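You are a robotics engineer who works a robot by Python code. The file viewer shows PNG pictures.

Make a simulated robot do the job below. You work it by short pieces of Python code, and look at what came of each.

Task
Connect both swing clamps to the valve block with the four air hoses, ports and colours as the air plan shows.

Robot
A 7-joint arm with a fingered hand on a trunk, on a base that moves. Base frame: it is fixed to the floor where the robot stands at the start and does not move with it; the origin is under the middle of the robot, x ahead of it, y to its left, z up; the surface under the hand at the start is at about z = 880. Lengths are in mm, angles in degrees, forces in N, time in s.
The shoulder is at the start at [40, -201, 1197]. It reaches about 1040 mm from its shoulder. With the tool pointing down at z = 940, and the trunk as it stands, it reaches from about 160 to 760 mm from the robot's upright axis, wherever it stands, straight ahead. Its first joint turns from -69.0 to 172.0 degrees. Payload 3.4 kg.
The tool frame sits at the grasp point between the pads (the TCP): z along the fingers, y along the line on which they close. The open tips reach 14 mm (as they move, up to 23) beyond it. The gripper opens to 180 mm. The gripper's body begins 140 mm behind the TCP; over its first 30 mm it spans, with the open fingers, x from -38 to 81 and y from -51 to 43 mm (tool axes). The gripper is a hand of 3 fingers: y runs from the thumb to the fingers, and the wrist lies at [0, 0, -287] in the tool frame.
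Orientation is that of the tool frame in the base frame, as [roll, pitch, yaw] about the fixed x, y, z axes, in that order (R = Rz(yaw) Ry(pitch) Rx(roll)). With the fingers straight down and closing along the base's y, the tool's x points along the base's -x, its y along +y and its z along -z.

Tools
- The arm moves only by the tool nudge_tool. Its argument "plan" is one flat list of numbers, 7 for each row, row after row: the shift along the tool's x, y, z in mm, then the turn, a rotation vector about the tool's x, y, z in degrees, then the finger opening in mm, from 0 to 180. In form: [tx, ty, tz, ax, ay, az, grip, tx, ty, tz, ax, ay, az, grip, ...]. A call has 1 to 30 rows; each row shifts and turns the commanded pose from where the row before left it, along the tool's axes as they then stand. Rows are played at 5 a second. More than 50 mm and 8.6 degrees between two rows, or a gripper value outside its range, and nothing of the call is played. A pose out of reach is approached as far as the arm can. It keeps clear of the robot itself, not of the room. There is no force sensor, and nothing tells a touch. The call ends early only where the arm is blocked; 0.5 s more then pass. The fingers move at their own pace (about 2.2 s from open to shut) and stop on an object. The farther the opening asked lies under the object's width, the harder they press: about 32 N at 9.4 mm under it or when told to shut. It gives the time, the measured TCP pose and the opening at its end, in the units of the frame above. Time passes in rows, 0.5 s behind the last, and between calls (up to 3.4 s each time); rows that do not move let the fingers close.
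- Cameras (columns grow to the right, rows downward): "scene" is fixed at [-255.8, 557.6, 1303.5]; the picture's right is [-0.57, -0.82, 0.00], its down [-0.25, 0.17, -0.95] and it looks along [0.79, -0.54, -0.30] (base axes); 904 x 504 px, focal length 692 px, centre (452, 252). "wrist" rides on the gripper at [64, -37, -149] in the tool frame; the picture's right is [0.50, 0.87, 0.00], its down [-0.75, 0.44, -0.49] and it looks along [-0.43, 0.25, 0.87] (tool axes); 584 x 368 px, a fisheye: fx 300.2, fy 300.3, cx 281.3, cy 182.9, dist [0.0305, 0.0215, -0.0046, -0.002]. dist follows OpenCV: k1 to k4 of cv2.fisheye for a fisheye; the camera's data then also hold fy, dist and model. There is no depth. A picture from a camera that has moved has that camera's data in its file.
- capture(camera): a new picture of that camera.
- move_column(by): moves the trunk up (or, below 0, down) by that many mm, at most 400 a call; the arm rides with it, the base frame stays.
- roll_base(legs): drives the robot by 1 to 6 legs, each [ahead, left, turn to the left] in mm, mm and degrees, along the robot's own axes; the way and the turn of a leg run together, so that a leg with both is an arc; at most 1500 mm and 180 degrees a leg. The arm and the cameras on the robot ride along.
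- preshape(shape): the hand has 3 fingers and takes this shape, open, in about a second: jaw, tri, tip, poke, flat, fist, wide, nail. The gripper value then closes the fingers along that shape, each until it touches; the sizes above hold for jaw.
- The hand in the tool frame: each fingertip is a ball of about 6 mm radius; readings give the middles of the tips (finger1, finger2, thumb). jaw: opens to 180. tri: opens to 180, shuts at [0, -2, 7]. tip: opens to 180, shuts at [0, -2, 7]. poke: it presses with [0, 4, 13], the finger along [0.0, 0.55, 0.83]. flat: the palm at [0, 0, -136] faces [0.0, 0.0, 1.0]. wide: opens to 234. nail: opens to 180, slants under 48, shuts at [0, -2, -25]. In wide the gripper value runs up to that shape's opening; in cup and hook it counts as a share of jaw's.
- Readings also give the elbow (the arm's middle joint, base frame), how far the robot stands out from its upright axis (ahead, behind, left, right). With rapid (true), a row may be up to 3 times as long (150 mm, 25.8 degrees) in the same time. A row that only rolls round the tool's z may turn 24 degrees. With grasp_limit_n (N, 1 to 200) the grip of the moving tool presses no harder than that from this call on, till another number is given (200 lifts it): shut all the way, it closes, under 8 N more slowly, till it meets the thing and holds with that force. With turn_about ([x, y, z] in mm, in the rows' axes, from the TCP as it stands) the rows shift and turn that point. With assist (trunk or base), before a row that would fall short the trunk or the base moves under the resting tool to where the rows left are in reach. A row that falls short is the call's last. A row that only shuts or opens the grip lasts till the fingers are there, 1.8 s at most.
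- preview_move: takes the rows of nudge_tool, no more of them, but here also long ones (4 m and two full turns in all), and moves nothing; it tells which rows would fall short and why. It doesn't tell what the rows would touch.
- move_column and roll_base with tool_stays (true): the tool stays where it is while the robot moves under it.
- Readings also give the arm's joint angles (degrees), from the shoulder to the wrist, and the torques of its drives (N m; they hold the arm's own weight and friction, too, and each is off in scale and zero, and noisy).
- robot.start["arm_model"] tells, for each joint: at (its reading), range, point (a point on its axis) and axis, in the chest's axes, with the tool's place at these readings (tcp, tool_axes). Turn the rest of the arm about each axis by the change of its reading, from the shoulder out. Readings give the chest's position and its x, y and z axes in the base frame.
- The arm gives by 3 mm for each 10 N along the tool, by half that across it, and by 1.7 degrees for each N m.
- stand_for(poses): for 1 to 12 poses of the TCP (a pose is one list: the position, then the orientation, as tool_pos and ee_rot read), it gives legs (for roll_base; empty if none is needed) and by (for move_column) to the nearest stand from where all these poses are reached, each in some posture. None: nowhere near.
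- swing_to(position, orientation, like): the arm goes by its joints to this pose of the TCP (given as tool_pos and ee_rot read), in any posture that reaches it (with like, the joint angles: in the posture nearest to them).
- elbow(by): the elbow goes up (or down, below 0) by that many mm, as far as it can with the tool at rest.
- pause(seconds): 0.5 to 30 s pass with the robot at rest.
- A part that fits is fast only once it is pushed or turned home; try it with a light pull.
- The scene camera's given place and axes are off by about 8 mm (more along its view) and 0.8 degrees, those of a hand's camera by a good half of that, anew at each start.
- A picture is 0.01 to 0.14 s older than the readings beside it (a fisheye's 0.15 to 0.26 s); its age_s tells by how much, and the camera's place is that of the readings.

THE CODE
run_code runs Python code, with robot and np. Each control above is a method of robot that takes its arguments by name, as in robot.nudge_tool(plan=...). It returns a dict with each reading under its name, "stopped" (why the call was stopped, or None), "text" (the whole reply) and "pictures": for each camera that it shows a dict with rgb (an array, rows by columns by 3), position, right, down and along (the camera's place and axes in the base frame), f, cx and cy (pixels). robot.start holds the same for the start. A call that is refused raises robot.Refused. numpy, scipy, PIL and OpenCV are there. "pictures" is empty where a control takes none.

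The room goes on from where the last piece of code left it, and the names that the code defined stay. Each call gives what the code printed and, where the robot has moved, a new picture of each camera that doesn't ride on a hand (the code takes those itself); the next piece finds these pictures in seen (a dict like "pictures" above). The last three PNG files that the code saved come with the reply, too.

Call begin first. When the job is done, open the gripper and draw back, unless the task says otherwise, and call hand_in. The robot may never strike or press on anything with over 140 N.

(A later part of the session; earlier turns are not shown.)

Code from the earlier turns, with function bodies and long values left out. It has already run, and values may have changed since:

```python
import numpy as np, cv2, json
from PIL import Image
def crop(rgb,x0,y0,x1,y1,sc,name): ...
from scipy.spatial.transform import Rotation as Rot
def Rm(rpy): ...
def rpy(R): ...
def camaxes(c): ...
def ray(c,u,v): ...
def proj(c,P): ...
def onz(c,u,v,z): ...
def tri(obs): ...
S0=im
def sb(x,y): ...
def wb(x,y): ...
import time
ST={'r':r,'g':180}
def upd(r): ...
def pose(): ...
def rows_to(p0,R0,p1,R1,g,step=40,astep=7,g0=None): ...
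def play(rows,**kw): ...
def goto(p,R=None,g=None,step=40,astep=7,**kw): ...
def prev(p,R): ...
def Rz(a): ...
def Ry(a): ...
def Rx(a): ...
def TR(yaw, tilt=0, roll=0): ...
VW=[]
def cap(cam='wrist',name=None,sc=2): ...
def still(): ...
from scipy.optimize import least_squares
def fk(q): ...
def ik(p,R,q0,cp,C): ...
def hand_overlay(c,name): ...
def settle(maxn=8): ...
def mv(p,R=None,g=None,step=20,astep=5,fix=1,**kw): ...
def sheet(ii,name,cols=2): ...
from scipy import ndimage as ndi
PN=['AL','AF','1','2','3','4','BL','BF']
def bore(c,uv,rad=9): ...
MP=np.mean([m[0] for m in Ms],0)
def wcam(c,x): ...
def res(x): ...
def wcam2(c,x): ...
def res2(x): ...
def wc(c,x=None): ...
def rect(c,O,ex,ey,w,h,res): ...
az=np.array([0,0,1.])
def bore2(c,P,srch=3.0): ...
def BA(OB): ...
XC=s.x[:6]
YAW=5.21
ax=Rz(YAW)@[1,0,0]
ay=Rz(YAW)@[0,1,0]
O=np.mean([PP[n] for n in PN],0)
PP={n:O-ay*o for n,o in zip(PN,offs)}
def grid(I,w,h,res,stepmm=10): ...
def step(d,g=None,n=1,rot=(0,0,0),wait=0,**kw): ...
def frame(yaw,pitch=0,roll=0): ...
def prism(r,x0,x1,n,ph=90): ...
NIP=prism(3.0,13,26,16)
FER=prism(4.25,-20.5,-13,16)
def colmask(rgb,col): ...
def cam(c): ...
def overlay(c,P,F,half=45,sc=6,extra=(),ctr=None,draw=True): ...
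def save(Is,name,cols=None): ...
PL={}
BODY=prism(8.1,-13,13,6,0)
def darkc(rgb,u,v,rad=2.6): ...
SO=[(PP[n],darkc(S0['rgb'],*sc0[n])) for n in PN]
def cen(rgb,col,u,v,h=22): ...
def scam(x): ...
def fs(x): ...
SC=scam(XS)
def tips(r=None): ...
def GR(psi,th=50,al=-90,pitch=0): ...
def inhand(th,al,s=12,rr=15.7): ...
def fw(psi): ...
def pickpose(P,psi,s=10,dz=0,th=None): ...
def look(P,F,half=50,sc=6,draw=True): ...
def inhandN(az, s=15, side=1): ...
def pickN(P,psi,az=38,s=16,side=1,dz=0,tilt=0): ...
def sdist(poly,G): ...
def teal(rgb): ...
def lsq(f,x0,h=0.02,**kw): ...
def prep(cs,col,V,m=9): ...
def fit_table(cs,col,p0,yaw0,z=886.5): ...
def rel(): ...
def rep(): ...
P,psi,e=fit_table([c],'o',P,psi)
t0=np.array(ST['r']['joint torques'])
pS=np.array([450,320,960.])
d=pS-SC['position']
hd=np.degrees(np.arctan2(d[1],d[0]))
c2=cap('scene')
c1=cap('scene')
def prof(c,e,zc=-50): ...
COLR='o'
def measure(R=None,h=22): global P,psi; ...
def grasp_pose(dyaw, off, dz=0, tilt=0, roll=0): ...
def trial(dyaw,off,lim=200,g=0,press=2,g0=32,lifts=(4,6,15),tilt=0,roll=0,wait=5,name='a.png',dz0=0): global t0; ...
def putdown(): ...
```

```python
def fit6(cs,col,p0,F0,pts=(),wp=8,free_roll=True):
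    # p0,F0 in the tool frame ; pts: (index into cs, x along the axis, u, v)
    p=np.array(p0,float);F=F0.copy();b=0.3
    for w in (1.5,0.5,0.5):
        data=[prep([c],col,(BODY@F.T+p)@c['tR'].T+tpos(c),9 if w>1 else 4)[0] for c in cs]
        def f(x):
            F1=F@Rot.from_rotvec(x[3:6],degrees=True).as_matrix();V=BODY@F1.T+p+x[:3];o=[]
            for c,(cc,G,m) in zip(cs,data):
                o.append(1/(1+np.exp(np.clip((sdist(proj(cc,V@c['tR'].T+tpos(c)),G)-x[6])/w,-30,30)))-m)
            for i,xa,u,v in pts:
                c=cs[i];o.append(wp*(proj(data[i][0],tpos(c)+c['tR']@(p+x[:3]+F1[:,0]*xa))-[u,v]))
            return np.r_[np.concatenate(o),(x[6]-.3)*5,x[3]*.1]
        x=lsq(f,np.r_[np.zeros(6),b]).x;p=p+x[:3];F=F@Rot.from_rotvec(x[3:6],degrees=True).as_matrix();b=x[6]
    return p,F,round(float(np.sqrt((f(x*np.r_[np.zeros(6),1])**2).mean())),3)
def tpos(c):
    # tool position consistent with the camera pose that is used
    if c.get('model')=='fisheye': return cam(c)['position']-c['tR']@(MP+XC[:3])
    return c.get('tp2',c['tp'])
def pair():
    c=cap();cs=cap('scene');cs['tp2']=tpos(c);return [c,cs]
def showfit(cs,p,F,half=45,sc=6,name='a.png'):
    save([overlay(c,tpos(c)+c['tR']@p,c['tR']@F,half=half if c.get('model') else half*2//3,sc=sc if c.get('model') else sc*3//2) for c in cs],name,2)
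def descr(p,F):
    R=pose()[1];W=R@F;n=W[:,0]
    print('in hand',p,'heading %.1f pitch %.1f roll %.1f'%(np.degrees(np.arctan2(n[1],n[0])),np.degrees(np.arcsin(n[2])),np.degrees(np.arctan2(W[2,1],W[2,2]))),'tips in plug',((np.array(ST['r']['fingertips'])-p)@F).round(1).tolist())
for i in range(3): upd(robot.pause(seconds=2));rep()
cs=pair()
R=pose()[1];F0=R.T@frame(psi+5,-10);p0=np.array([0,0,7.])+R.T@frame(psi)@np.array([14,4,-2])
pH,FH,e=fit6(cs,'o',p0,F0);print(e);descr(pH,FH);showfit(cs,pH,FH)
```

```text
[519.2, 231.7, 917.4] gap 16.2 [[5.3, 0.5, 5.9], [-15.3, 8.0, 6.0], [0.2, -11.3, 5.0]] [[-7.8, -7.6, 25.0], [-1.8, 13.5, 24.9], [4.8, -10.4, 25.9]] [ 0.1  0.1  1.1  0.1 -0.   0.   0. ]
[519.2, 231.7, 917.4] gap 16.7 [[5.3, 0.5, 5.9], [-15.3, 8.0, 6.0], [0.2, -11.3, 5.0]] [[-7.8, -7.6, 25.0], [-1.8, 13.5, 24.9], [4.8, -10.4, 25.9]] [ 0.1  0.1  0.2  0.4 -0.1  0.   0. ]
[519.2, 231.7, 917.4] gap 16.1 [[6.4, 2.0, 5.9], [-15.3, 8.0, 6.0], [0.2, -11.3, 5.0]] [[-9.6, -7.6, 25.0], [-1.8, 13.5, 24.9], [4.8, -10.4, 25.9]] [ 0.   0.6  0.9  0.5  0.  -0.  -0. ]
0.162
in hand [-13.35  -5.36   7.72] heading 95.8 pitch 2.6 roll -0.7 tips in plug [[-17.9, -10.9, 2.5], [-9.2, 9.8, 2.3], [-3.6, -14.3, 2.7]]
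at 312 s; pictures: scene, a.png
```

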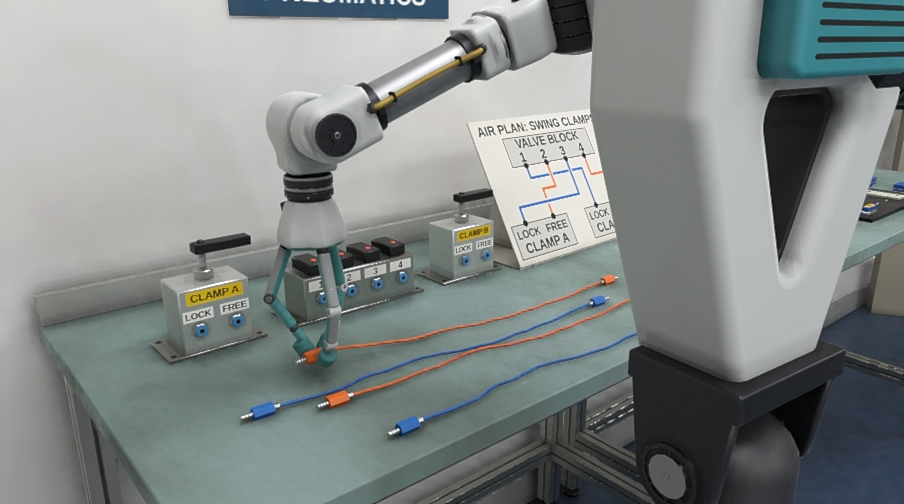

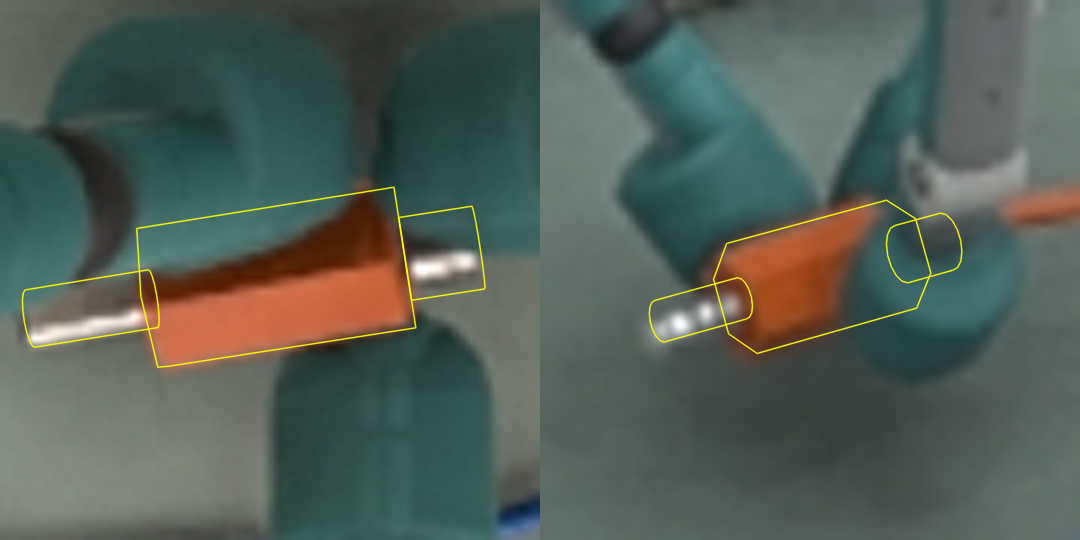

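```python
def sig(d,w): return 1/(1+np.exp(np.clip(d/w,-30,30)))
def basis(cc,Pw,Fw,G,w):
    cp_=Fw.T@(np.array(cc['position'])-Pw);parts=[]
    def cyl(V,x0,x1,r,nb):
        q=proj(cc,V@Fw.T+Pw);cov=sig(sdist(q,G),w)
        v=cp_.copy();v[0]=0;v/=np.linalg.norm(v);sdv=np.cross([1,0,0],v)
        E=proj(cc,np.array([[x0,0,0]+sdv*r,[x1,0,0]+sdv*r,[x0,0,0]-sdv*r,[x1,0,0]-sdv*r])@Fw.T+Pw)
        def ld(a,b):
            e=b-a;n=np.array([e[1],-e[0]])/(np.linalg.norm(e)+1e-9);return (G-a)@n
        d1,d2=ld(E[0],E[1]),ld(E[2],E[3]);t=np.clip(d1/(d1-d2+1e-9),0,1)*(nb-1)
        return cov,np.clip(1-np.abs(t[:,None]-np.arange(nb)),0,1)
    pxmm=cc['f']/np.linalg.norm(cp_)
    nb=int(np.clip(6*pxmm*0.8,3,8))
    q=proj(cc,BODY@Fw.T+Pw);cov=sig(sdist(q,G),w);Wf=[]
    for k in range(6):
        k2=(k+1)%6;n=(BODY[k]+BODY[k2])/2*[0,1,1];vis=(cp_-BODY[k])@n/np.linalg.norm(n)/np.linalg.norm(cp_)
        Wf.append(sig(sdist(q[[k,k2,k2+6,k+6]],G),w)*np.clip(vis/0.04,0,1))
    Wf.append(sig(sdist(q[:6],G),w)*np.clip((-13-cp_[0])/np.linalg.norm(cp_)/.04,0,1));Wf.append(sig(sdist(q[6:],G),w)*np.clip((cp_[0]-13)/np.linalg.norm(cp_)/.04,0,1))
    Wf=np.array(Wf).T;Wf/=Wf.sum(1,keepdims=True)+1e-9
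    N=cyl(NIP,13,26,3,nb);Fe=cyl(FER,-20.5,-13,4.25,nb);Bd=(cov,Wf)
    H=sig(sdist(proj(cc,HOS@Fw.T+Pw),G),w);Ho=(H,np.ones((len(G),1)))
    order=[N,Bd,Fe,Ho] if cp_[0]>13 else ([Ho,Fe,Bd,N] if cp_[0]<-13 else [Bd,N,Fe,Ho])
    rem=np.ones(len(G));out={}
    for pt in order:
        out[id(pt)]=(rem*pt[0])[:,None]*pt[1];rem=rem*(1-pt[0])
    return np.hstack([out[id(pt)] for pt in (Bd,N,Fe,Ho)]),rem
HOS=prism(2.4,-27,-20.5,12)
def fitP(cs,p0,F0,mode='hand',fixz=False,iters=(1.0,0.5,0.42),shift=None,verbose=False,wts=None):
    p=np.array(p0,float);F=np.array(F0)
    def world(c,p,F): return (tpos(c)+c['tR']@p,c['tR']@F) if mode=='hand' else (p,F)
    for w in iters:
        data=[]
        for c in cs:
            cc=cam(c);Pw,Fw=world(c,p,F);qs=[proj(cc,V@Fw.T+Pw) for V in (BODY,NIP,FER)];uv=np.vstack(qs);m=7
            x0,y0=np.maximum((uv.min(0)-m).astype(int),0);x1,y1=(uv.max(0)+m+1).astype(int);x1=min(x1,c['rgb'].shape[1]);y1=min(y1,c['rgb'].shape[0])
            I=c['rgb'][y0:y1,x0:x1];yy,xx=np.mgrid[y0:y1,x0:x1];G=np.c_[xx.ravel(),yy.ravel()].astype(float)
            d=np.min([sdist(q,G) for q in qs],0)
            ok=(~ndi.binary_dilation(ndi.binary_opening(teal(I)),iterations=2)).ravel()&(d<(5 if w>.7 else 2.8))
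            G=G[ok];Y=I.reshape(-1,3)[ok].astype(float)
            if len(G)<30: continue
            Y=np.c_[Y@[.3,.59,.11],1.5*(Y[:,0]-Y[:,1]),1.5*(Y[:,2]-Y[:,1])]
            ctr=G[::max(1,len(G)//60)];ctr=ctr[np.min([sdist(q,ctr) for q in qs],0)>0]
            if len(ctr)<2: ctr=G[:2]
            K=np.exp(-((G[:,None]-ctr[None])**2).sum(2)/(2*7.**2))+1e-9;K/=K.sum(1,keepdims=True)
            data.append([c,cc,G,Y,K,np.ones(len(G))])
        def upd_(x):
            if mode=='hand' or not fixz: return p+x[:3],F@Rot.from_rotvec(x[3:6],degrees=True).as_matrix()
            return p+[x[0],x[1],0],Rz(x[5])@F@Rx(x[3])
        def f(x,sep=False):
            p1,F1=upd_(x);o=[]
            for j,(c,cc,G,Y,K,rw) in enumerate(data):
                B,rem=basis(cc,*world(c,p1,F1),G,w);A=np.hstack([B,rem[:,None]*K])*rw[:,None];Yw=Y*rw[:,None]
                m0=np.median(Y[rem>.9],0) if (rem>.9).any() else Y.mean(0)
                lam=np.r_[np.full(B.shape[1],1e-3),np.full(K.shape[1],0.3)]
                co=np.linalg.solve(A.T@A+np.diag(lam),A.T@Yw+lam[:,None]*m0);r=(A@co-Yw)
                o.append(r*(1.0 if c.get('model') else 1.5))
            if sep: return o
            return np.r_[np.concatenate([r.ravel() for r in o]),x*0.3]
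        x=np.zeros(6)
        for k in range(2):
            s=lsq(f,x,h=0.03,xtol=1e-3,ftol=1e-4);x=s.x
            rs=f(x,True)
            for dd,r in zip(data,rs):
                e=np.linalg.norm(r,axis=1)/dd[5];dd[5]=1/np.sqrt(1+(e/25)**2)
        p,F=upd_(x)
    return p,F,[round(float(np.sqrt((r**2).mean())),1) for r in rs]
t=time.time()
for n,ii in [('o1',(0,1,2,3,6)),('o2',(1,2,3)),('b1',(3,4)),('b2',(3,))]:
    p,F,e=fitP([VW[i] for i in ii],PL[n][0],frame(94),mode='w',fixz=(n=='b2'));PL[n]=(p,np.degrees(np.arctan2(F[1,0],F[0,0])),e)
    p2,F2,e2=fitP([S0],p,F,mode='w',fixz=True)
    print(n,p,rpy(F),e,'scene',p2,rpy(F2),proj(SC,p2)-proj(SC,p))
    PL[n+'s']=proj(SC,p2)
print(time.time()-t)
```

```text
o1 [509.17 231.42 886.97] [ 0.05 -0.6  93.21] [5.9, 5.7, 5.9, 6.1, 5.7] scene [507.8  233.76 886.97] [-4.3  -0.6  95.09] [-1.2   0.86]
o2 [426.91 252.45 886.29] [-0.27  0.53 92.43] [5.7, 6.3, 5.6] scene [427.25 254.52 886.29] [-5.25  0.53 92.62] [-1.69  0.38]
b1 [453.84 335.59 886.35] [-2.61 -0.17 92.31] [5.1, 4.7] scene [453.46 336.86 886.35] [-4.44 -0.17 92.81] [-0.94  0.46]
b2 [329.58 213.96 886.8 ] [-0.6   0.   95.34] [5.1] scene [325.93 217.81 886.8 ] [ 0.38  0.   97.79] [-1.23  2.47]
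19.358131885528564
at 312 s; pictures: none, as the robot has not moved
```

```python
def dotc(rgb,u,v,h=6):
    u0,v0=int(round(u)),int(round(v))
    if u0<h or v0<h or u0>rgb.shape[1]-h-1 or v0>rgb.shape[0]-h-1: return None
    I=rgb[v0-h:v0+h+1,u0-h:u0+h+1].astype(float);m=np.clip(I[...,0]-I[...,2]-30,0,None)
    if m.max()<50 or max(m[0].max(),m[-1].max(),m[:,0].max(),m[:,-1].max())>25: return None
    y,x=ndi.center_of_mass(m);return np.array([x+u0-h,y+v0-h])
SD=[]
for n,sp,g0 in [('1',sb(521,270),(VW[7],(829-584,585-368))),('2',sb(604,252),(VW[7],(786-584,566-368))),('3',sb(683,234),(VW[7],(746-584,547-368))),('4',sb(759,217),(VW[10],(261,239)))]:
    Pd=tri([(cam(S0),*sp),(cam(g0[0]),*g0[1])])[0]
    obs=[]
    for c in VW[:14]:
        if not c.get('model'): continue
        q=dotc(c['rgb'],*proj(cam(c),Pd),h=9)
        if q is not None: obs.append((cam(c),*q))
    Pd,e=tri(obs);print(n,Pd,e);SD.append((Pd,dotc(S0['rgb'],*sp)))
SO2=SO[:8]+[(PL[n][0],PL[n+'s']) for n in ('o1','o2','b1','b2')]+SD
wts=np.array([1/.15]*8+[1/.4]*3+[1/2]+[1/.4]*4)
def fs(x): return np.r_[((proj(scam(x),[a for a,b in SO2])-[b for a,b in SO2])*wts[:,None]).ravel(),x[:3]/10,x[3:]/.8]
XS=least_squares(fs,np.zeros(6)).x;print(XS);print((proj(scam(XS),[a for a,b in SO2])-[b for a,b in SO2]).T)
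SC=scam(XS)
pH,FH,e=fitP(cs,pH,FH);print(e);descr(pH,FH);showfit(cs,pH,FH)
```

```text
1 [696.8  158.35 975.16] [0.46 0.53 0.47 0.32 0.57 0.6  0.93 0.79]
2 [701.82 108.16 975.05] [0.6  0.5  0.54 0.38 0.44 0.19]
3 [705.7   58.67 975.07] [0.1  0.4  0.57 0.37 0.1 ]
4 [709.46   8.69 975.18] [0.35 0.6  0.73 0.19 1.17 0.46]
[-9.48  2.95 -0.12 -0.16 -0.16 -0.27]
[[-0.02  0.03  0.01  0.03  0.02  0.02  0.02 -0.06  0.21  0.13 -0.3  -1.15 -0.29 -0.16 -0.09  0.19]
 [ 0.01  0.   -0.03 -0.03 -0.   -0.01 -0.02  0.03 -0.42  0.39  0.06 -1.17  0.08 -0.09  0.02  0.26]]
[6.5, 7.9]
in hand [-12.71  -6.01   7.98] heading 99.0 pitch 0.8 roll -12.2 tips in plug [[-18.7, -9.2, 0.4], [-8.7, 10.5, 4.5], [-4.6, -13.5, 0.2]]
at 312 s; pictures: a.png
```

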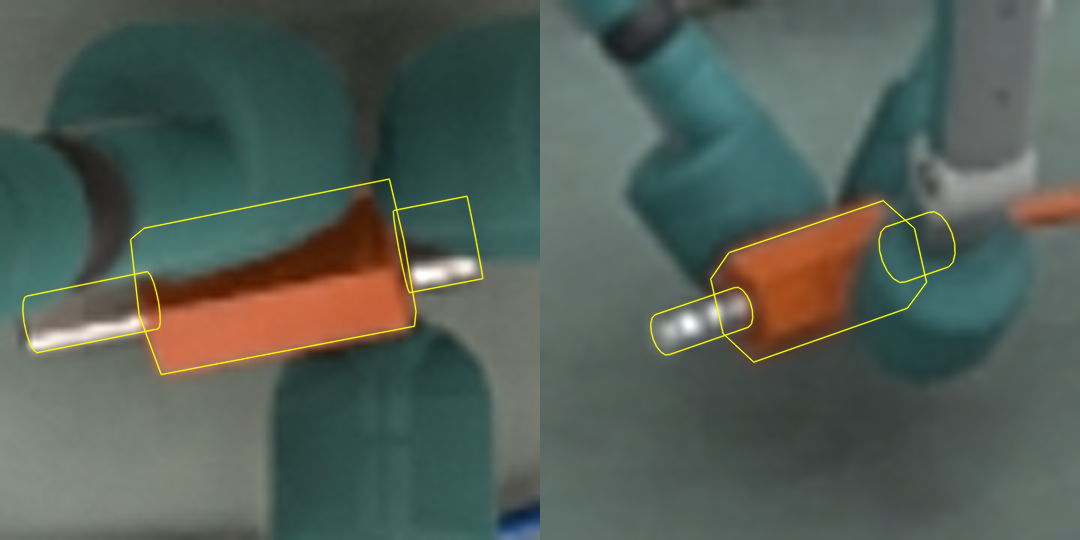

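```python
def plugw():
    p,R=pose();return p+R@pH,R@FH
def turn_to(Q,hdg,step_=12,astep=4,fix=0):
    Pw,Fw=plugw();h0=np.degrees(np.arctan2(Fw[1,0],Fw[0,0]));R=Rz(hdg-h0)@pose()[1]
    return mv(np.array(Q)-R@pH,R,step=step_,astep=astep,fix=fix)
turn_to((530,200,930),120);rep();ca=pair()
turn_to((540,190,930),90);rep();cb=pair()
turn_to((550,180,930),55);rep();cc_=pair()
cs=ca+cb+cc_
pH,FH,e=fitP(cs,pH,FH);print(e);descr(pH,FH);showfit(cs,pH,FH,half=45,sc=4)
```

```text
off by [-3.94  4.36 -4.17] 3.1
[537.3, 195.9, 933.8] gap 16.1 [[6.4, 2.0, 5.9], [-15.3, 8.0, 6.0], [0.2, -11.3, 5.0]] [[-44.9, -25.1, 41.4], [-43.9, -2.6, 41.3], [-30.4, -23.4, 42.3]] [ 0.7 -0.2  1.2  1.8  0.   0.1  0. ]
[545.4, 177.2, 937.7] gap 16.3 [[4.8, 0.8, 6.1], [-15.3, 8.0, 6.0], [0.2, -11.3, 5.0]] [[-64.1, -29.5, 45.1], [-55.1, -10.2, 45.3], [-52.3, -34.8, 46.2]] [ 0.6 -0.6  1.   1.8 -0.   0.   0.1]
[546.3, 166.9, 937.2] gap 15.6 [[5.3, 1.9, 6.1], [-15.6, 8.1, 5.9], [-0.1, -11.0, 6.5]] [[-76.0, -26.0, 44.6], [-56.5, -16.3, 44.9], [-68.5, -37.8, 44.2]] [ 1.2 -1.1  1.1  2.1 -0.   0.   0. ]
[6.5, 8.6, 6.3, 9.1, 6.5, 9.5]
in hand [-12.87  -5.95   8.37] heading 54.7 pitch 1.6 roll -11.5 tips in plug [[-17.8, -8.8, 1.0], [-8.7, 10.5, 5.0], [-4.6, -13.1, -0.7]]
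at 322 s; pictures: scene, a.png
```

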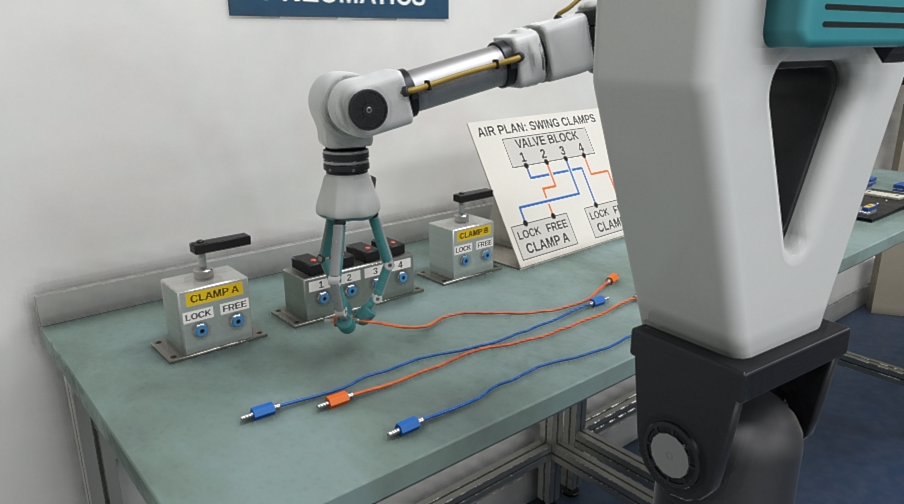

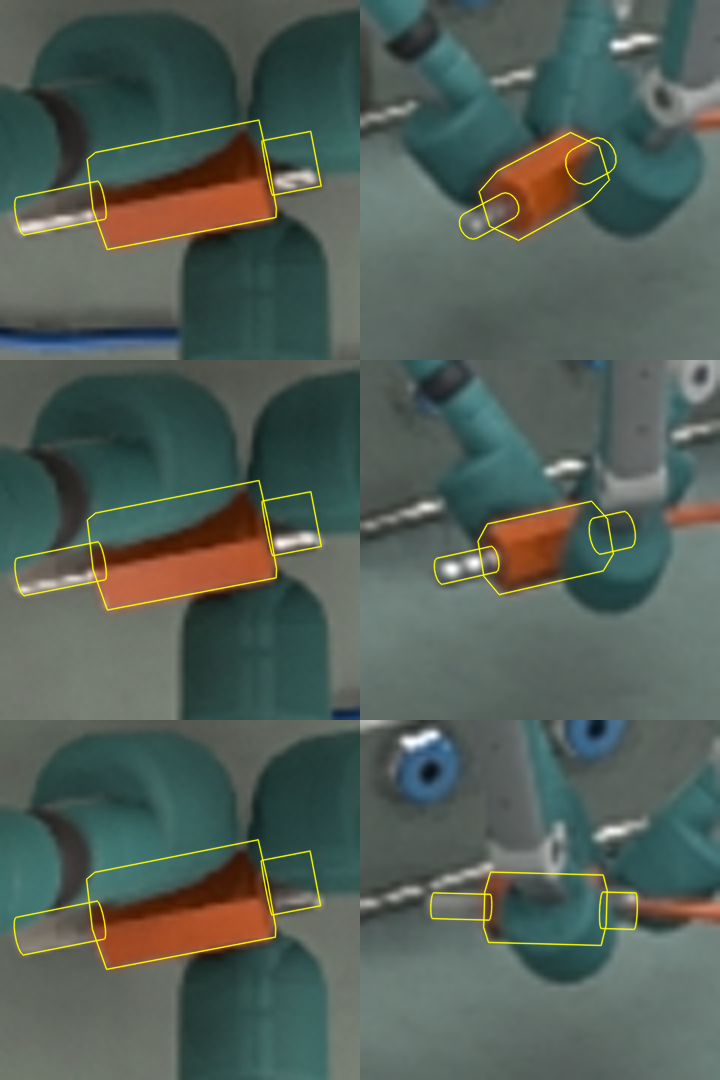

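```python
def align_R(R):
    n=R@FH[:,0];v=np.cross(n,ax);a=np.arcsin(np.linalg.norm(v))
    return Rot.from_rotvec(v/np.linalg.norm(v)*a).as_matrix()@R
def portpose(n,d,R=None,dl=0,dz=0,roll=0):
    # d: nipple tip depth past the mouth (negative: before)
    if R is None:
        Pw,Fw=plugw();h0=np.degrees(np.arctan2(Fw[1,0],Fw[0,0]));R=Rz(YAW-h0)@pose()[1]
    R=align_R(R);R=Rot.from_rotvec(ax*roll,degrees=True).as_matrix()@R
    return PP[n]+ax*(d-26)+ay*dl+az*dz-R@pH,R
turn_to((600,100,932),20,step_=10)
turn_to((610,10,928),YAW,step_=10)
p,R=portpose('4',-15);mv(p,R,step=8,fix=1);rep()
cs=pair();showfit(cs,pH,FH,half=60,sc=4)
Image.fromarray(cv2.resize(cs[0]['rgb'],None,fx=2,fy=2,interpolation=cv2.INTER_CUBIC)).save('b.png')
```

```text
off by [ 2.21 -1.13  1.28] 0.4
off by [-1.25  2.41 -1.06] 0.5
off by [-0.12 -1.88 -1.81] 0.4
[628.9, -6.1, 926.7] gap 16.0 [[4.3, 0.2, 6.1], [-15.6, 7.7, 7.7], [-0.4, -9.6, 5.0]] [[-251.1, -96.6, 34.2], [-231.0, -103.4, 32.3], [-253.7, -107.1, 35.0]] [ 2.5 -0.5  0.9  1.8  0.  -0.   0. ]
at 331 s; pictures: scene, a.png, b.png
```

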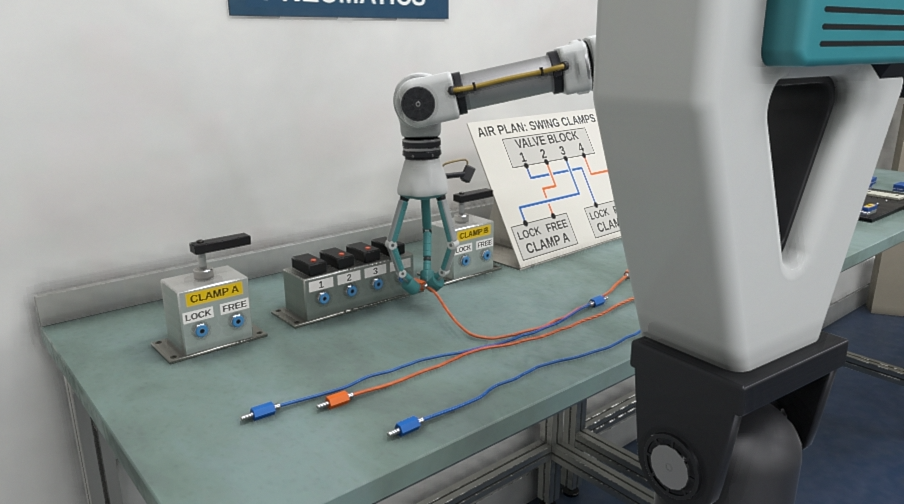

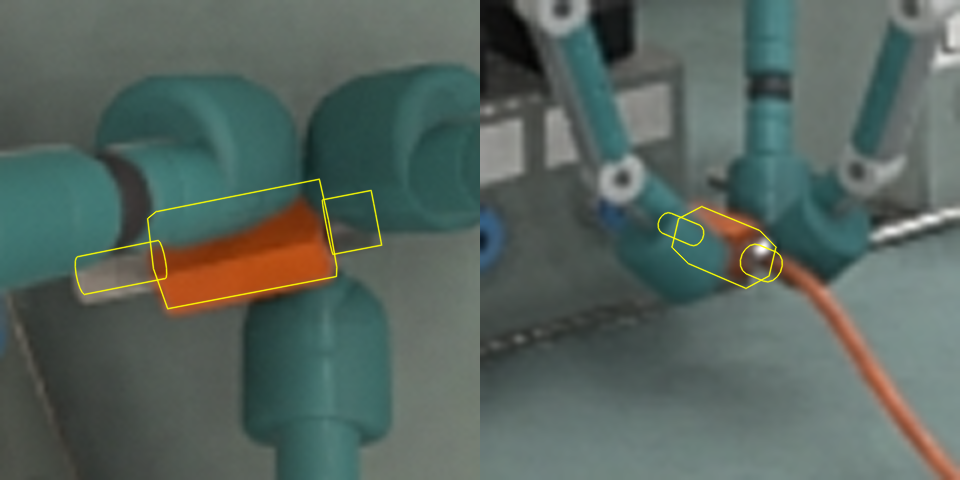

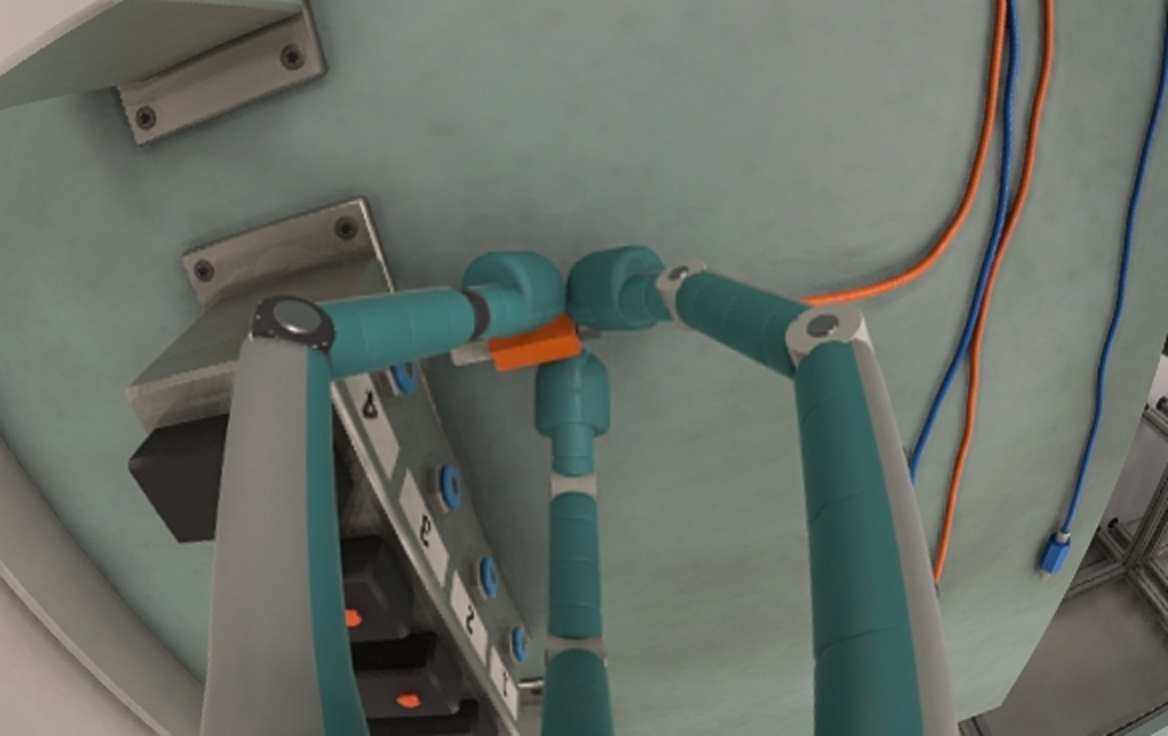

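```python
def port_fix(c,names=None):
    # mean shift of the ports as seen in this picture (pixels)
    o=[]
    for n in PN:
        if np.linalg.norm(PP[n]-c['tp'])<130:
            b=bore2(c,PP[n])
            if b is not None: o.append((n,(b-proj(cam(c),PP[n])).round(2)))
    return o
def errs(c,n,p=None,F=None):
    p=pH if p is None else p;F=FH if F is None else F
    Pw=tpos(c)+c['tR']@p;Fw=c['tR']@F;B=np.array([ax,ay,az])
    tip=B@(Pw+26*Fw[:,0]-PP[n]);d=B@Fw[:,0]
    print('tip rel port (depth,left,up)',tip.round(2),'yaw %.1f pitch %.1f'%(np.degrees(np.arctan2(d[1],d[0])),np.degrees(np.arcsin(d[2]))));return tip
def ring(n,r,d=0): return prism(r,d,d+.01,20)@frame(YAW).T+PP[n]
def showport(cs,n,name='a.png',half=50,sc=6,draw=True):
    Is=[]
    for c in cs:
        Pw=tpos(c)+c['tR']@pH;Fw=c['tR']@FH;w_=bool(c.get('model'))
        for dr in ((True,False) if draw else (False,)):
            Is.append(overlay(c,Pw,Fw,half=half if w_ else half//2,sc=sc if w_ else sc*2,extra=[ring(n,8),ring(n,3.2)],ctr=Pw+Fw[:,0]*(20 if w_ else 10),draw=dr))
    save(Is,name,2)
p1,F1,e=fitP(cs,pH,FH);print(e);descr(p1,F1);errs(cs[0],'4');errs(cs[0],'4',p1,F1);print(port_fix(cs[0]))
pH0,FH0=pH,FH;pH,FH=p1,F1;showport(cs,'4')
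```

```text
[6.2, 9.9]
in hand [-13.04  -6.06   7.43] heading 7.7 pitch -0.2 roll -12.9 tips in plug [[-16.5, -8.3, -0.0], [-8.1, 11.1, 2.5], [-6.2, -11.8, -0.0]]
tip rel port (depth,left,up) [-16.32  -1.51  -2.05] yaw -0.2 pitch -0.4
tip rel port (depth,left,up) [-16.12  -0.24  -1.03] yaw 2.5 pitch -0.2
[]
at 331 s; pictures: a.png
```

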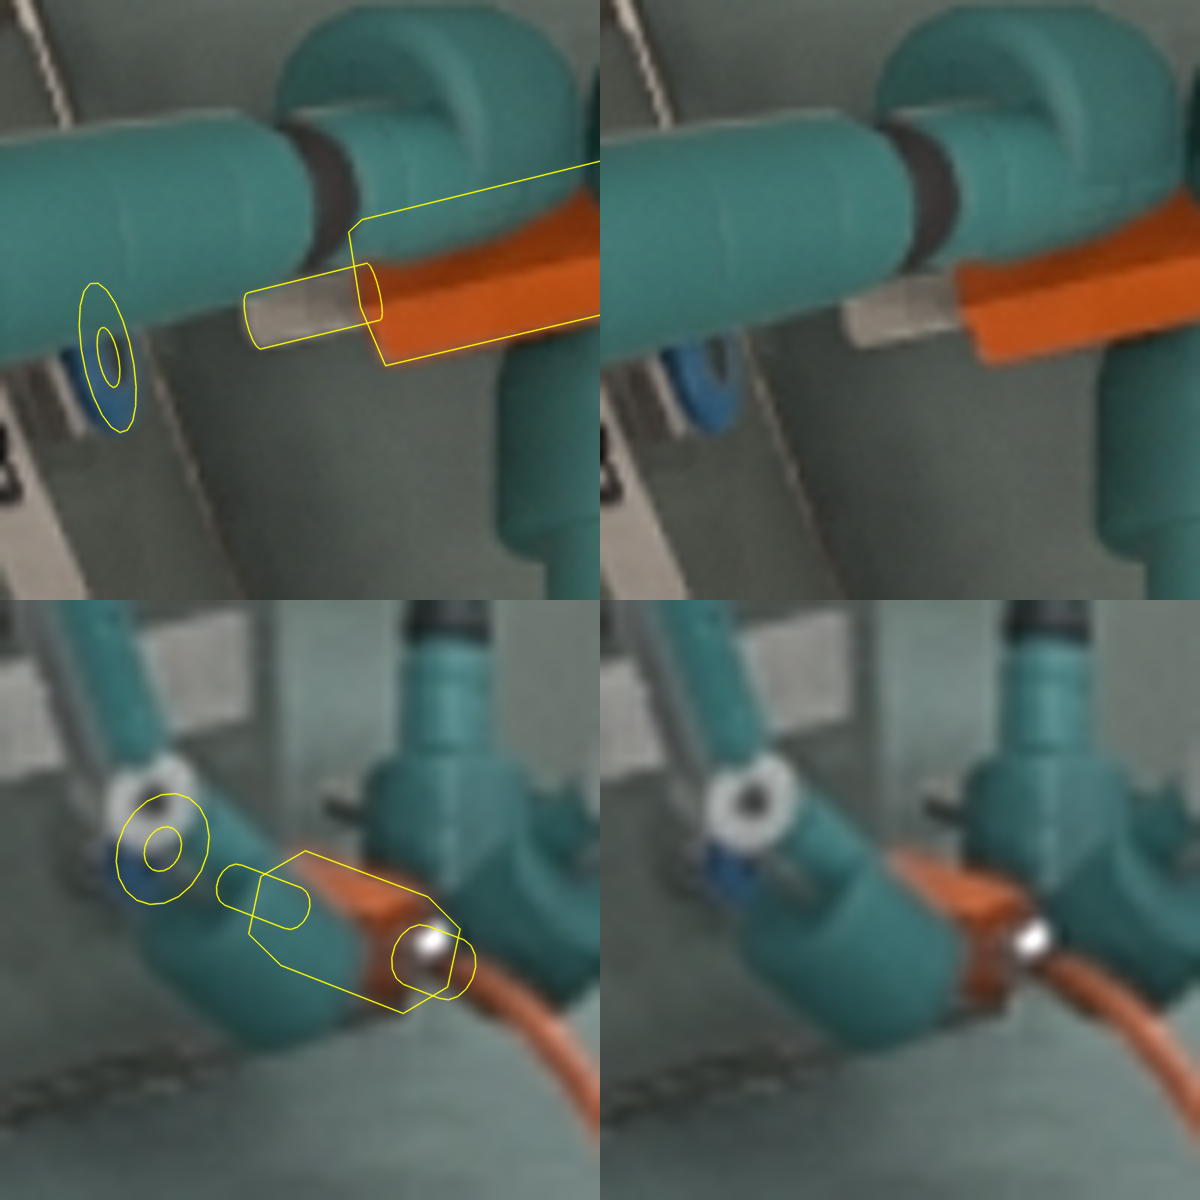

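```python
BB=np.array([ax,ay,az])
def nudge_tip(c,dloc,dyaw=0,dpitch=0,n=None,wait=3,**kw):
    # shift in port axes, turn about the nipple tip
    R=c['tR'];rv=az*dyaw-ay*dpitch;dR=Rot.from_rotvec(rv,degrees=True).as_matrix()
    arm=R@(pH+26*FH[:,0]);d=BB.T@np.array(dloc,float)+arm-dR@arm
    n=n or max(1,int(np.ceil(np.linalg.norm(d)/4)),int(np.ceil(np.linalg.norm(rv)/3)))
    return step(d,n=n,rot=rv,wait=wait,**kw)
def rep2():
    r=ST['r'];print(r['tool_pos'],'along %.1f'%(ax@(np.array(r['tool_pos'])-O)),'gap',r['finger_gap'],r['fingertips'],(np.array(r['joint torques'])-t0).round(2),r['stopped'] or '')
nudge_tip(cs[0],(12,0.2,1.0),-2.5);settle();t0=np.array(ST['r']['joint torques']);rep2()
cs=pair();p1,F1,e=fitP(cs,pH,FH,iters=(0.5,0.42));print(e);descr(p1,F1);errs(cs[0],'4');pH,FH=p1,F1;errs(cs[0],'4');showport(cs,'4')
```

```text
[639.9, -2.5, 926.7] along -42.7 gap 16.0 [[4.3, 0.2, 6.1], [-15.6, 7.7, 7.7], [-0.4, -9.6, 5.0]] [0. 0. 0. 0. 0. 0. 0.] 
[6.1, 9.8]
in hand [-12.52  -5.63   7.07] heading 5.6 pitch -0.7 roll -12.3 tips in plug [[-15.9, -8.0, -0.5], [-7.3, 11.4, 2.0], [-5.7, -11.6, -0.3]]
tip rel port (depth,left,up) [-3.37  0.56 -0.7 ] yaw -0.2 pitch 0.2
tip rel port (depth,left,up) [-4.03  0.74 -0.74] yaw 0.4 pitch -0.7
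at 333 s; pictures: scene, a.png
```

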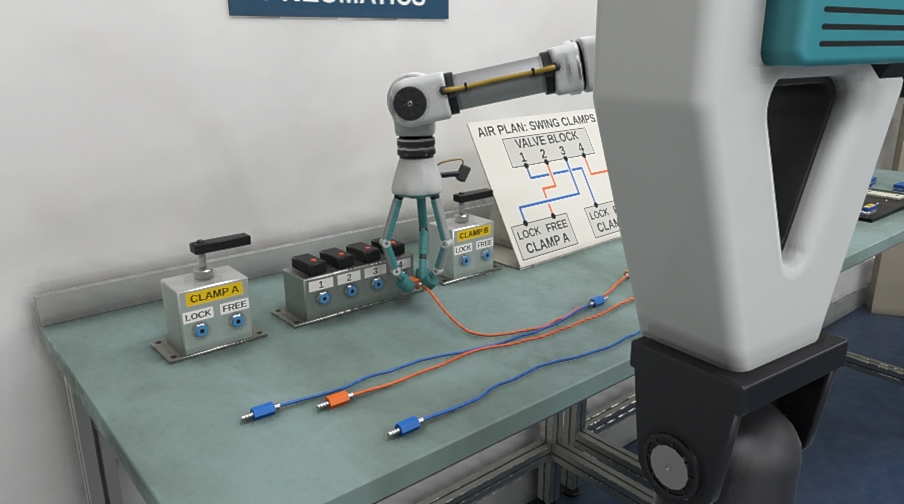

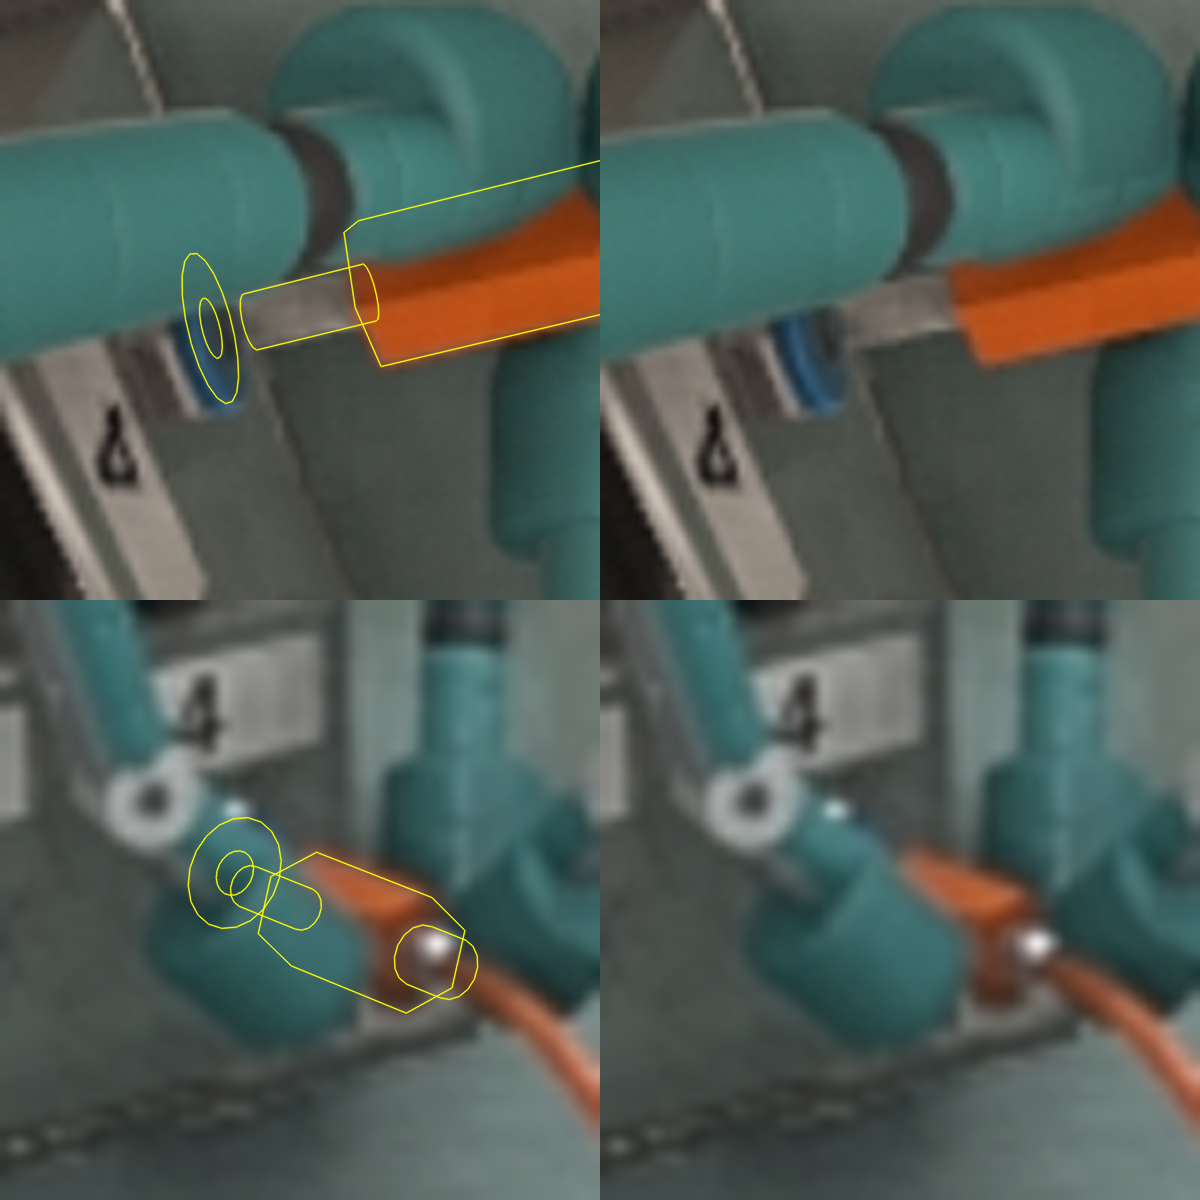

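```python
def wview(c,half=42,sc=4):
    Pw=tpos(c)+c['tR']@pH;Fw=c['tR']@FH
    return overlay(c,Pw,Fw,half=half,sc=sc,ctr=Pw+Fw[:,0]*12,draw=False)
A=[]
for i in range(6):
    nudge_tip(cs[0],(2,0,0.6 if i==0 else 0),wait=2);rep2();A.append(wview(cap()))
    if abs(ST['r']['joint torques'][5]-t0[5])>1.5: break
save(A,'a.png',3)
```

```text
[643.6, -2.2, 928.2] along -39.0 gap 16.0 [[4.3, 0.2, 6.1], [-15.6, 7.7, 7.7], [-0.4, -9.6, 5.0]] [-0.65 -0.88 -0.12 -0.51 -0.08  0.04 -0.08] 
[644.7, -1.9, 927.0] along -37.9 gap 16.1 [[5.6, 1.2, 6.4], [-15.6, 7.7, 7.7], [-0.4, -9.6, 5.0]] [ 0.41 -1.01  0.59 -0.71 -0.24  0.48  0.  ] 
[647.5, -2.0, 928.0] along -35.1 gap 14.7 [[5.6, 1.2, 6.4], [-15.6, 7.7, 7.7], [0.1, -9.2, 5.1]] [ 1.19 -1.3   0.59 -0.69 -0.62  0.93 -0.08] 
[649.0, -2.4, 928.0] along -33.7 gap 15.5 [[5.6, 1.2, 6.4], [-14.6, 9.2, 7.1], [0.1, -9.2, 5.1]] [ 2.55 -1.17  1.09 -1.8  -0.64  1.27 -0.03] 
[651.6, -3.0, 929.2] along -31.1 gap 15.5 [[5.6, 1.2, 6.4], [-14.9, 7.9, 7.9], [0.1, -9.2, 5.1]] [ 1.87 -1.51  0.59 -1.81 -0.59  1.11 -0.08] 
[651.2, -2.7, 928.2] along -31.5 gap 15.6 [[5.6, 1.2, 6.4], [-14.6, 8.3, 7.3], [0.1, -9.2, 5.1]] [ 2.93 -1.71  1.11 -1.62 -1.01  1.64  0.  ]
at 338 s; pictures: scene, a.png
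```

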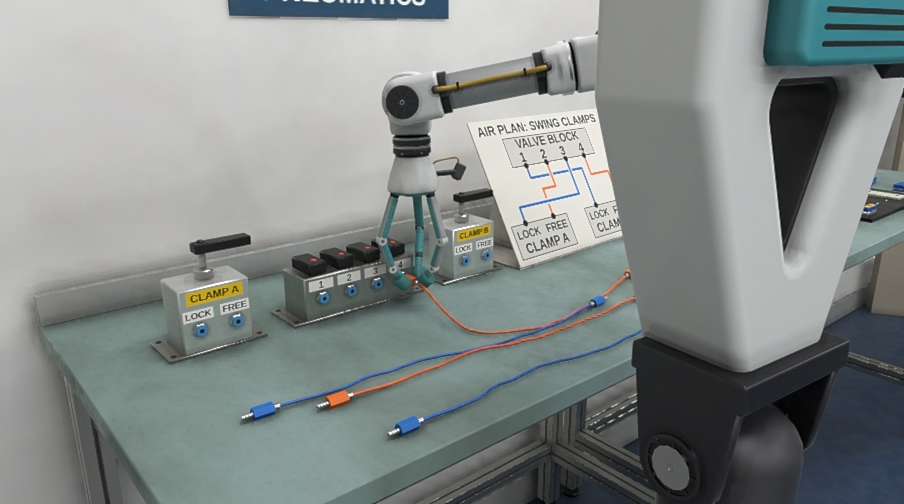

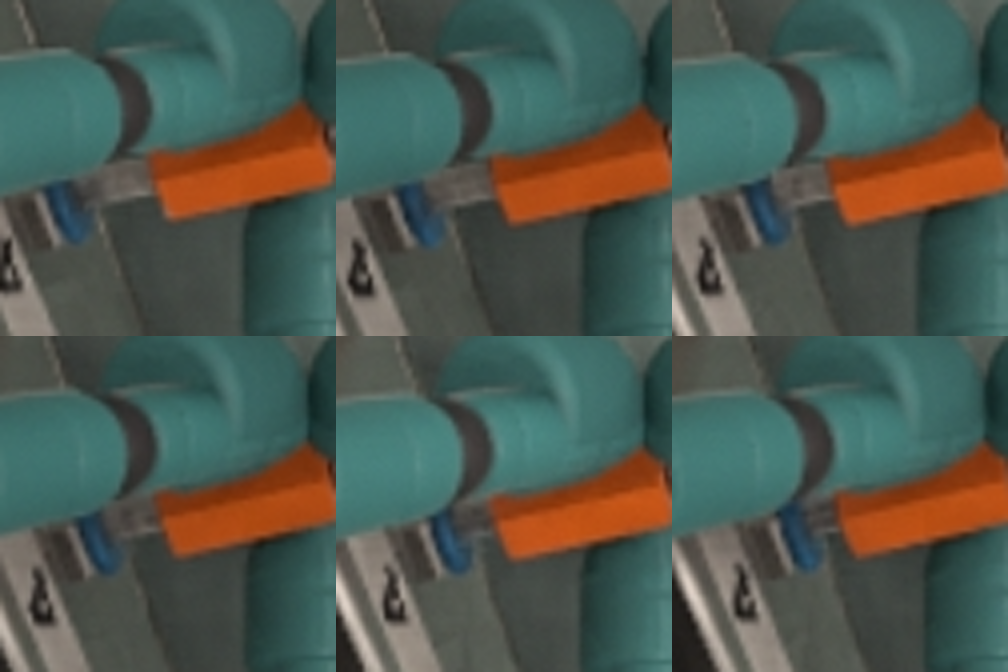

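```python
def force():
    # estimate of the force at the TCP from the change of the joint torques (port axes)
    r=ST['r'];C=np.array(r['chest axes']).T;q=np.array(r['joint angles']);p0=fk(q)[0]
    J=np.array([(fk(q+0.1*e)[0]-p0)/np.radians(0.1)/1000 for e in np.eye(7)])@C.T
    w=1/np.array([.5,.4,.35,.3,.07,.07,.06]);dt=np.array(r['joint torques'])-t0
    return (BB@np.linalg.lstsq(J*w[:,None],dt*w,rcond=None)[0]).round(1)
print(force())
A=[]
for i in range(6):
    nudge_tip(cs[0],(1.8,0,0),wait=2);rep2();print('   F',force());A.append(wview(cap()))
    if np.linalg.norm(force())>17: break
save(A,'a.png',3)
```

```text
[ 6.5  1.8 -0.5]
[653.1, 0.1, 928.4] along -29.4 gap 15.5 [[5.6, 1.6, 6.5], [-14.6, 8.3, 7.3], [0.1, -9.2, 5.1]] [ 4.39 -1.54  2.09 -1.12 -1.16  2.25 -0.03] 
   F [8.1 3.  0.6]
[653.4, -0.2, 928.6] along -29.1 gap 15.5 [[5.6, 1.6, 6.5], [-14.6, 8.3, 7.3], [0.1, -9.2, 5.1]] [ 3.54 -2.23  2.03 -2.01 -1.32  2.39 -0.07] 
   F [ 9.1  2.9 -0.8]
[654.7, -0.2, 928.8] along -27.8 gap 15.4 [[6.0, 1.6, 5.5], [-14.6, 8.3, 7.3], [0.2, -7.7, 4.4]] [ 5.3  -2.77  2.7  -2.63 -1.6   3.11 -0.1 ] 
   F [11.4  4.  -0.2]
[655.5, -1.5, 927.2] along -27.1 gap 14.5 [[5.1, 3.2, 6.1], [-13.3, 10.2, 7.0], [0.2, -7.7, 4.4]] [ 5.7  -2.42  2.79 -2.82 -1.79  3.26 -0.14] 
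   F [12.3  3.8 -0.3]
[657.5, -1.0, 927.4] along -25.1 gap 14.5 [[5.5, 1.9, 5.5], [-13.3, 10.2, 7.0], [0.2, -7.7, 4.4]] [ 4.7  -1.37  2.1  -1.68 -1.37  2.65 -0.01] 
   F [ 9.7  3.1 -0.3]
[658.0, -0.8, 927.5] along -24.6 gap 14.5 [[5.5, 1.9, 5.5], [-12.8, 9.6, 6.9], [0.2, -7.7, 4.4]] [ 5.73 -2.94  2.78 -2.76 -1.62  3.05 -0.01] 
   F [11.3  3.7  0.4]
at 342 s; pictures: scene, a.png
```

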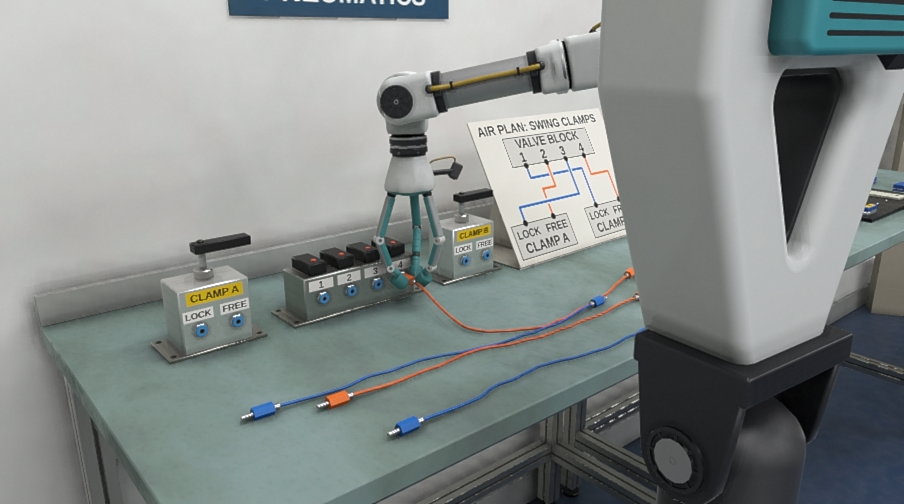

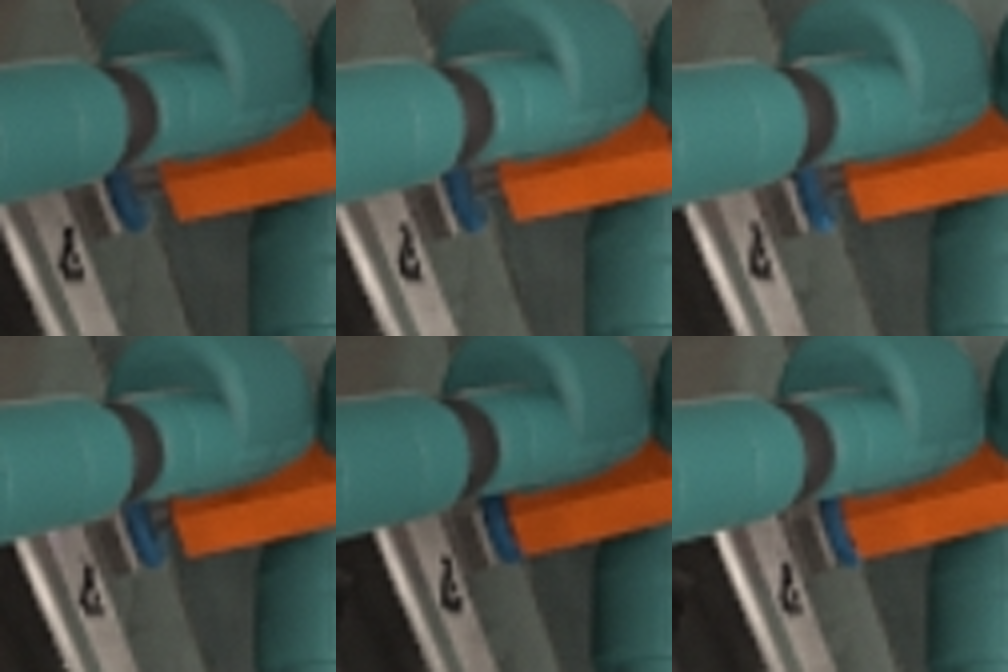

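```python
A=[]
for i in range(2):
    nudge_tip(cs[0],(1.8,0,0),wait=2);rep2();print('   F',force())
A.append(wview(cap()))
for i in range(9):
    nudge_tip(cs[0],(-3,0,0),wait=2);rep2();F_=force();print('   F',F_)
    if F_[0]<1: A.append(wview(cap()))
    if F_[0]<-4: break
save(A,'a.png',3)
```

```text
[659.2, -1.3, 929.0] along -23.4 gap 13.0 [[6.7, 3.3, 6.3], [-12.8, 9.6, 6.9], [0.2, -7.7, 4.4]] [ 6.43 -1.96  2.62 -3.3  -2.02  3.45 -0.14] 
   F [13.4  3.3 -0.4]
[662.1, -1.0, 929.7] along -20.5 gap 14.5 [[8.3, 3.8, 7.2], [-12.4, 12.6, 7.4], [0.2, -5.5, 3.7]] [ 6.94 -2.53  2.58 -2.61 -1.95  3.76 -0.01] 
   F [13.9  4.2 -0.4]
[661.8, -0.7, 930.1] along -20.8 gap 15.0 [[8.3, 3.8, 7.2], [-12.4, 11.0, 6.3], [0.2, -5.5, 3.7]] [ 5.18 -1.7   2.26 -1.94 -1.36  2.73  0.01] 
   F [9.9 3.3 0.2]
[660.3, -0.9, 930.9] along -22.3 gap 14.7 [[6.5, 2.6, 6.5], [-11.5, 9.9, 6.7], [0.2, -5.5, 3.7]] [ 3.91 -0.65  1.14 -1.62 -0.91  1.51 -0.03] 
   F [5.9 1.4 0.7]
[659.3, -0.2, 930.4] along -23.2 gap 14.6 [[7.2, 2.4, 7.2], [-13.2, 9.9, 6.1], [0.1, -6.5, 4.0]] [ 2.14 -0.96  0.74 -0.4  -0.31  1.09 -0.02] 
   F [3.3 1.9 0.1]
[657.4, -0.1, 930.1] along -25.1 gap 13.9 [[6.3, 1.1, 6.5], [-14.1, 8.2, 6.4], [0.6, -8.9, 4.2]] [-0.8  -1.11 -0.44  0.55  0.5   0.31 -0.02] 
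   F [-0.3  1.7 -1.6]
[655.9, -0.3, 931.7] along -26.6 gap 14.5 [[4.1, 0.2, 4.6], [-13.8, 6.0, 8.1], [-0.2, -8.3, 4.1]] [-1.73 -0.24 -1.39  0.94  0.82 -0.63  0.06] 
   F [-3.4  0.1 -1.2]
[652.3, 0.1, 930.4] along -30.2 gap 11.8 [[4.5, -1.1, 6.6], [-13.8, 6.0, 8.1], [-0.1, -8.5, 4.8]] [-2.83  0.04 -1.03  1.15  1.   -1.18 -0.05] 
   F [-5.2 -0.7 -0.3]
at 349 s; pictures: scene, a.png
```

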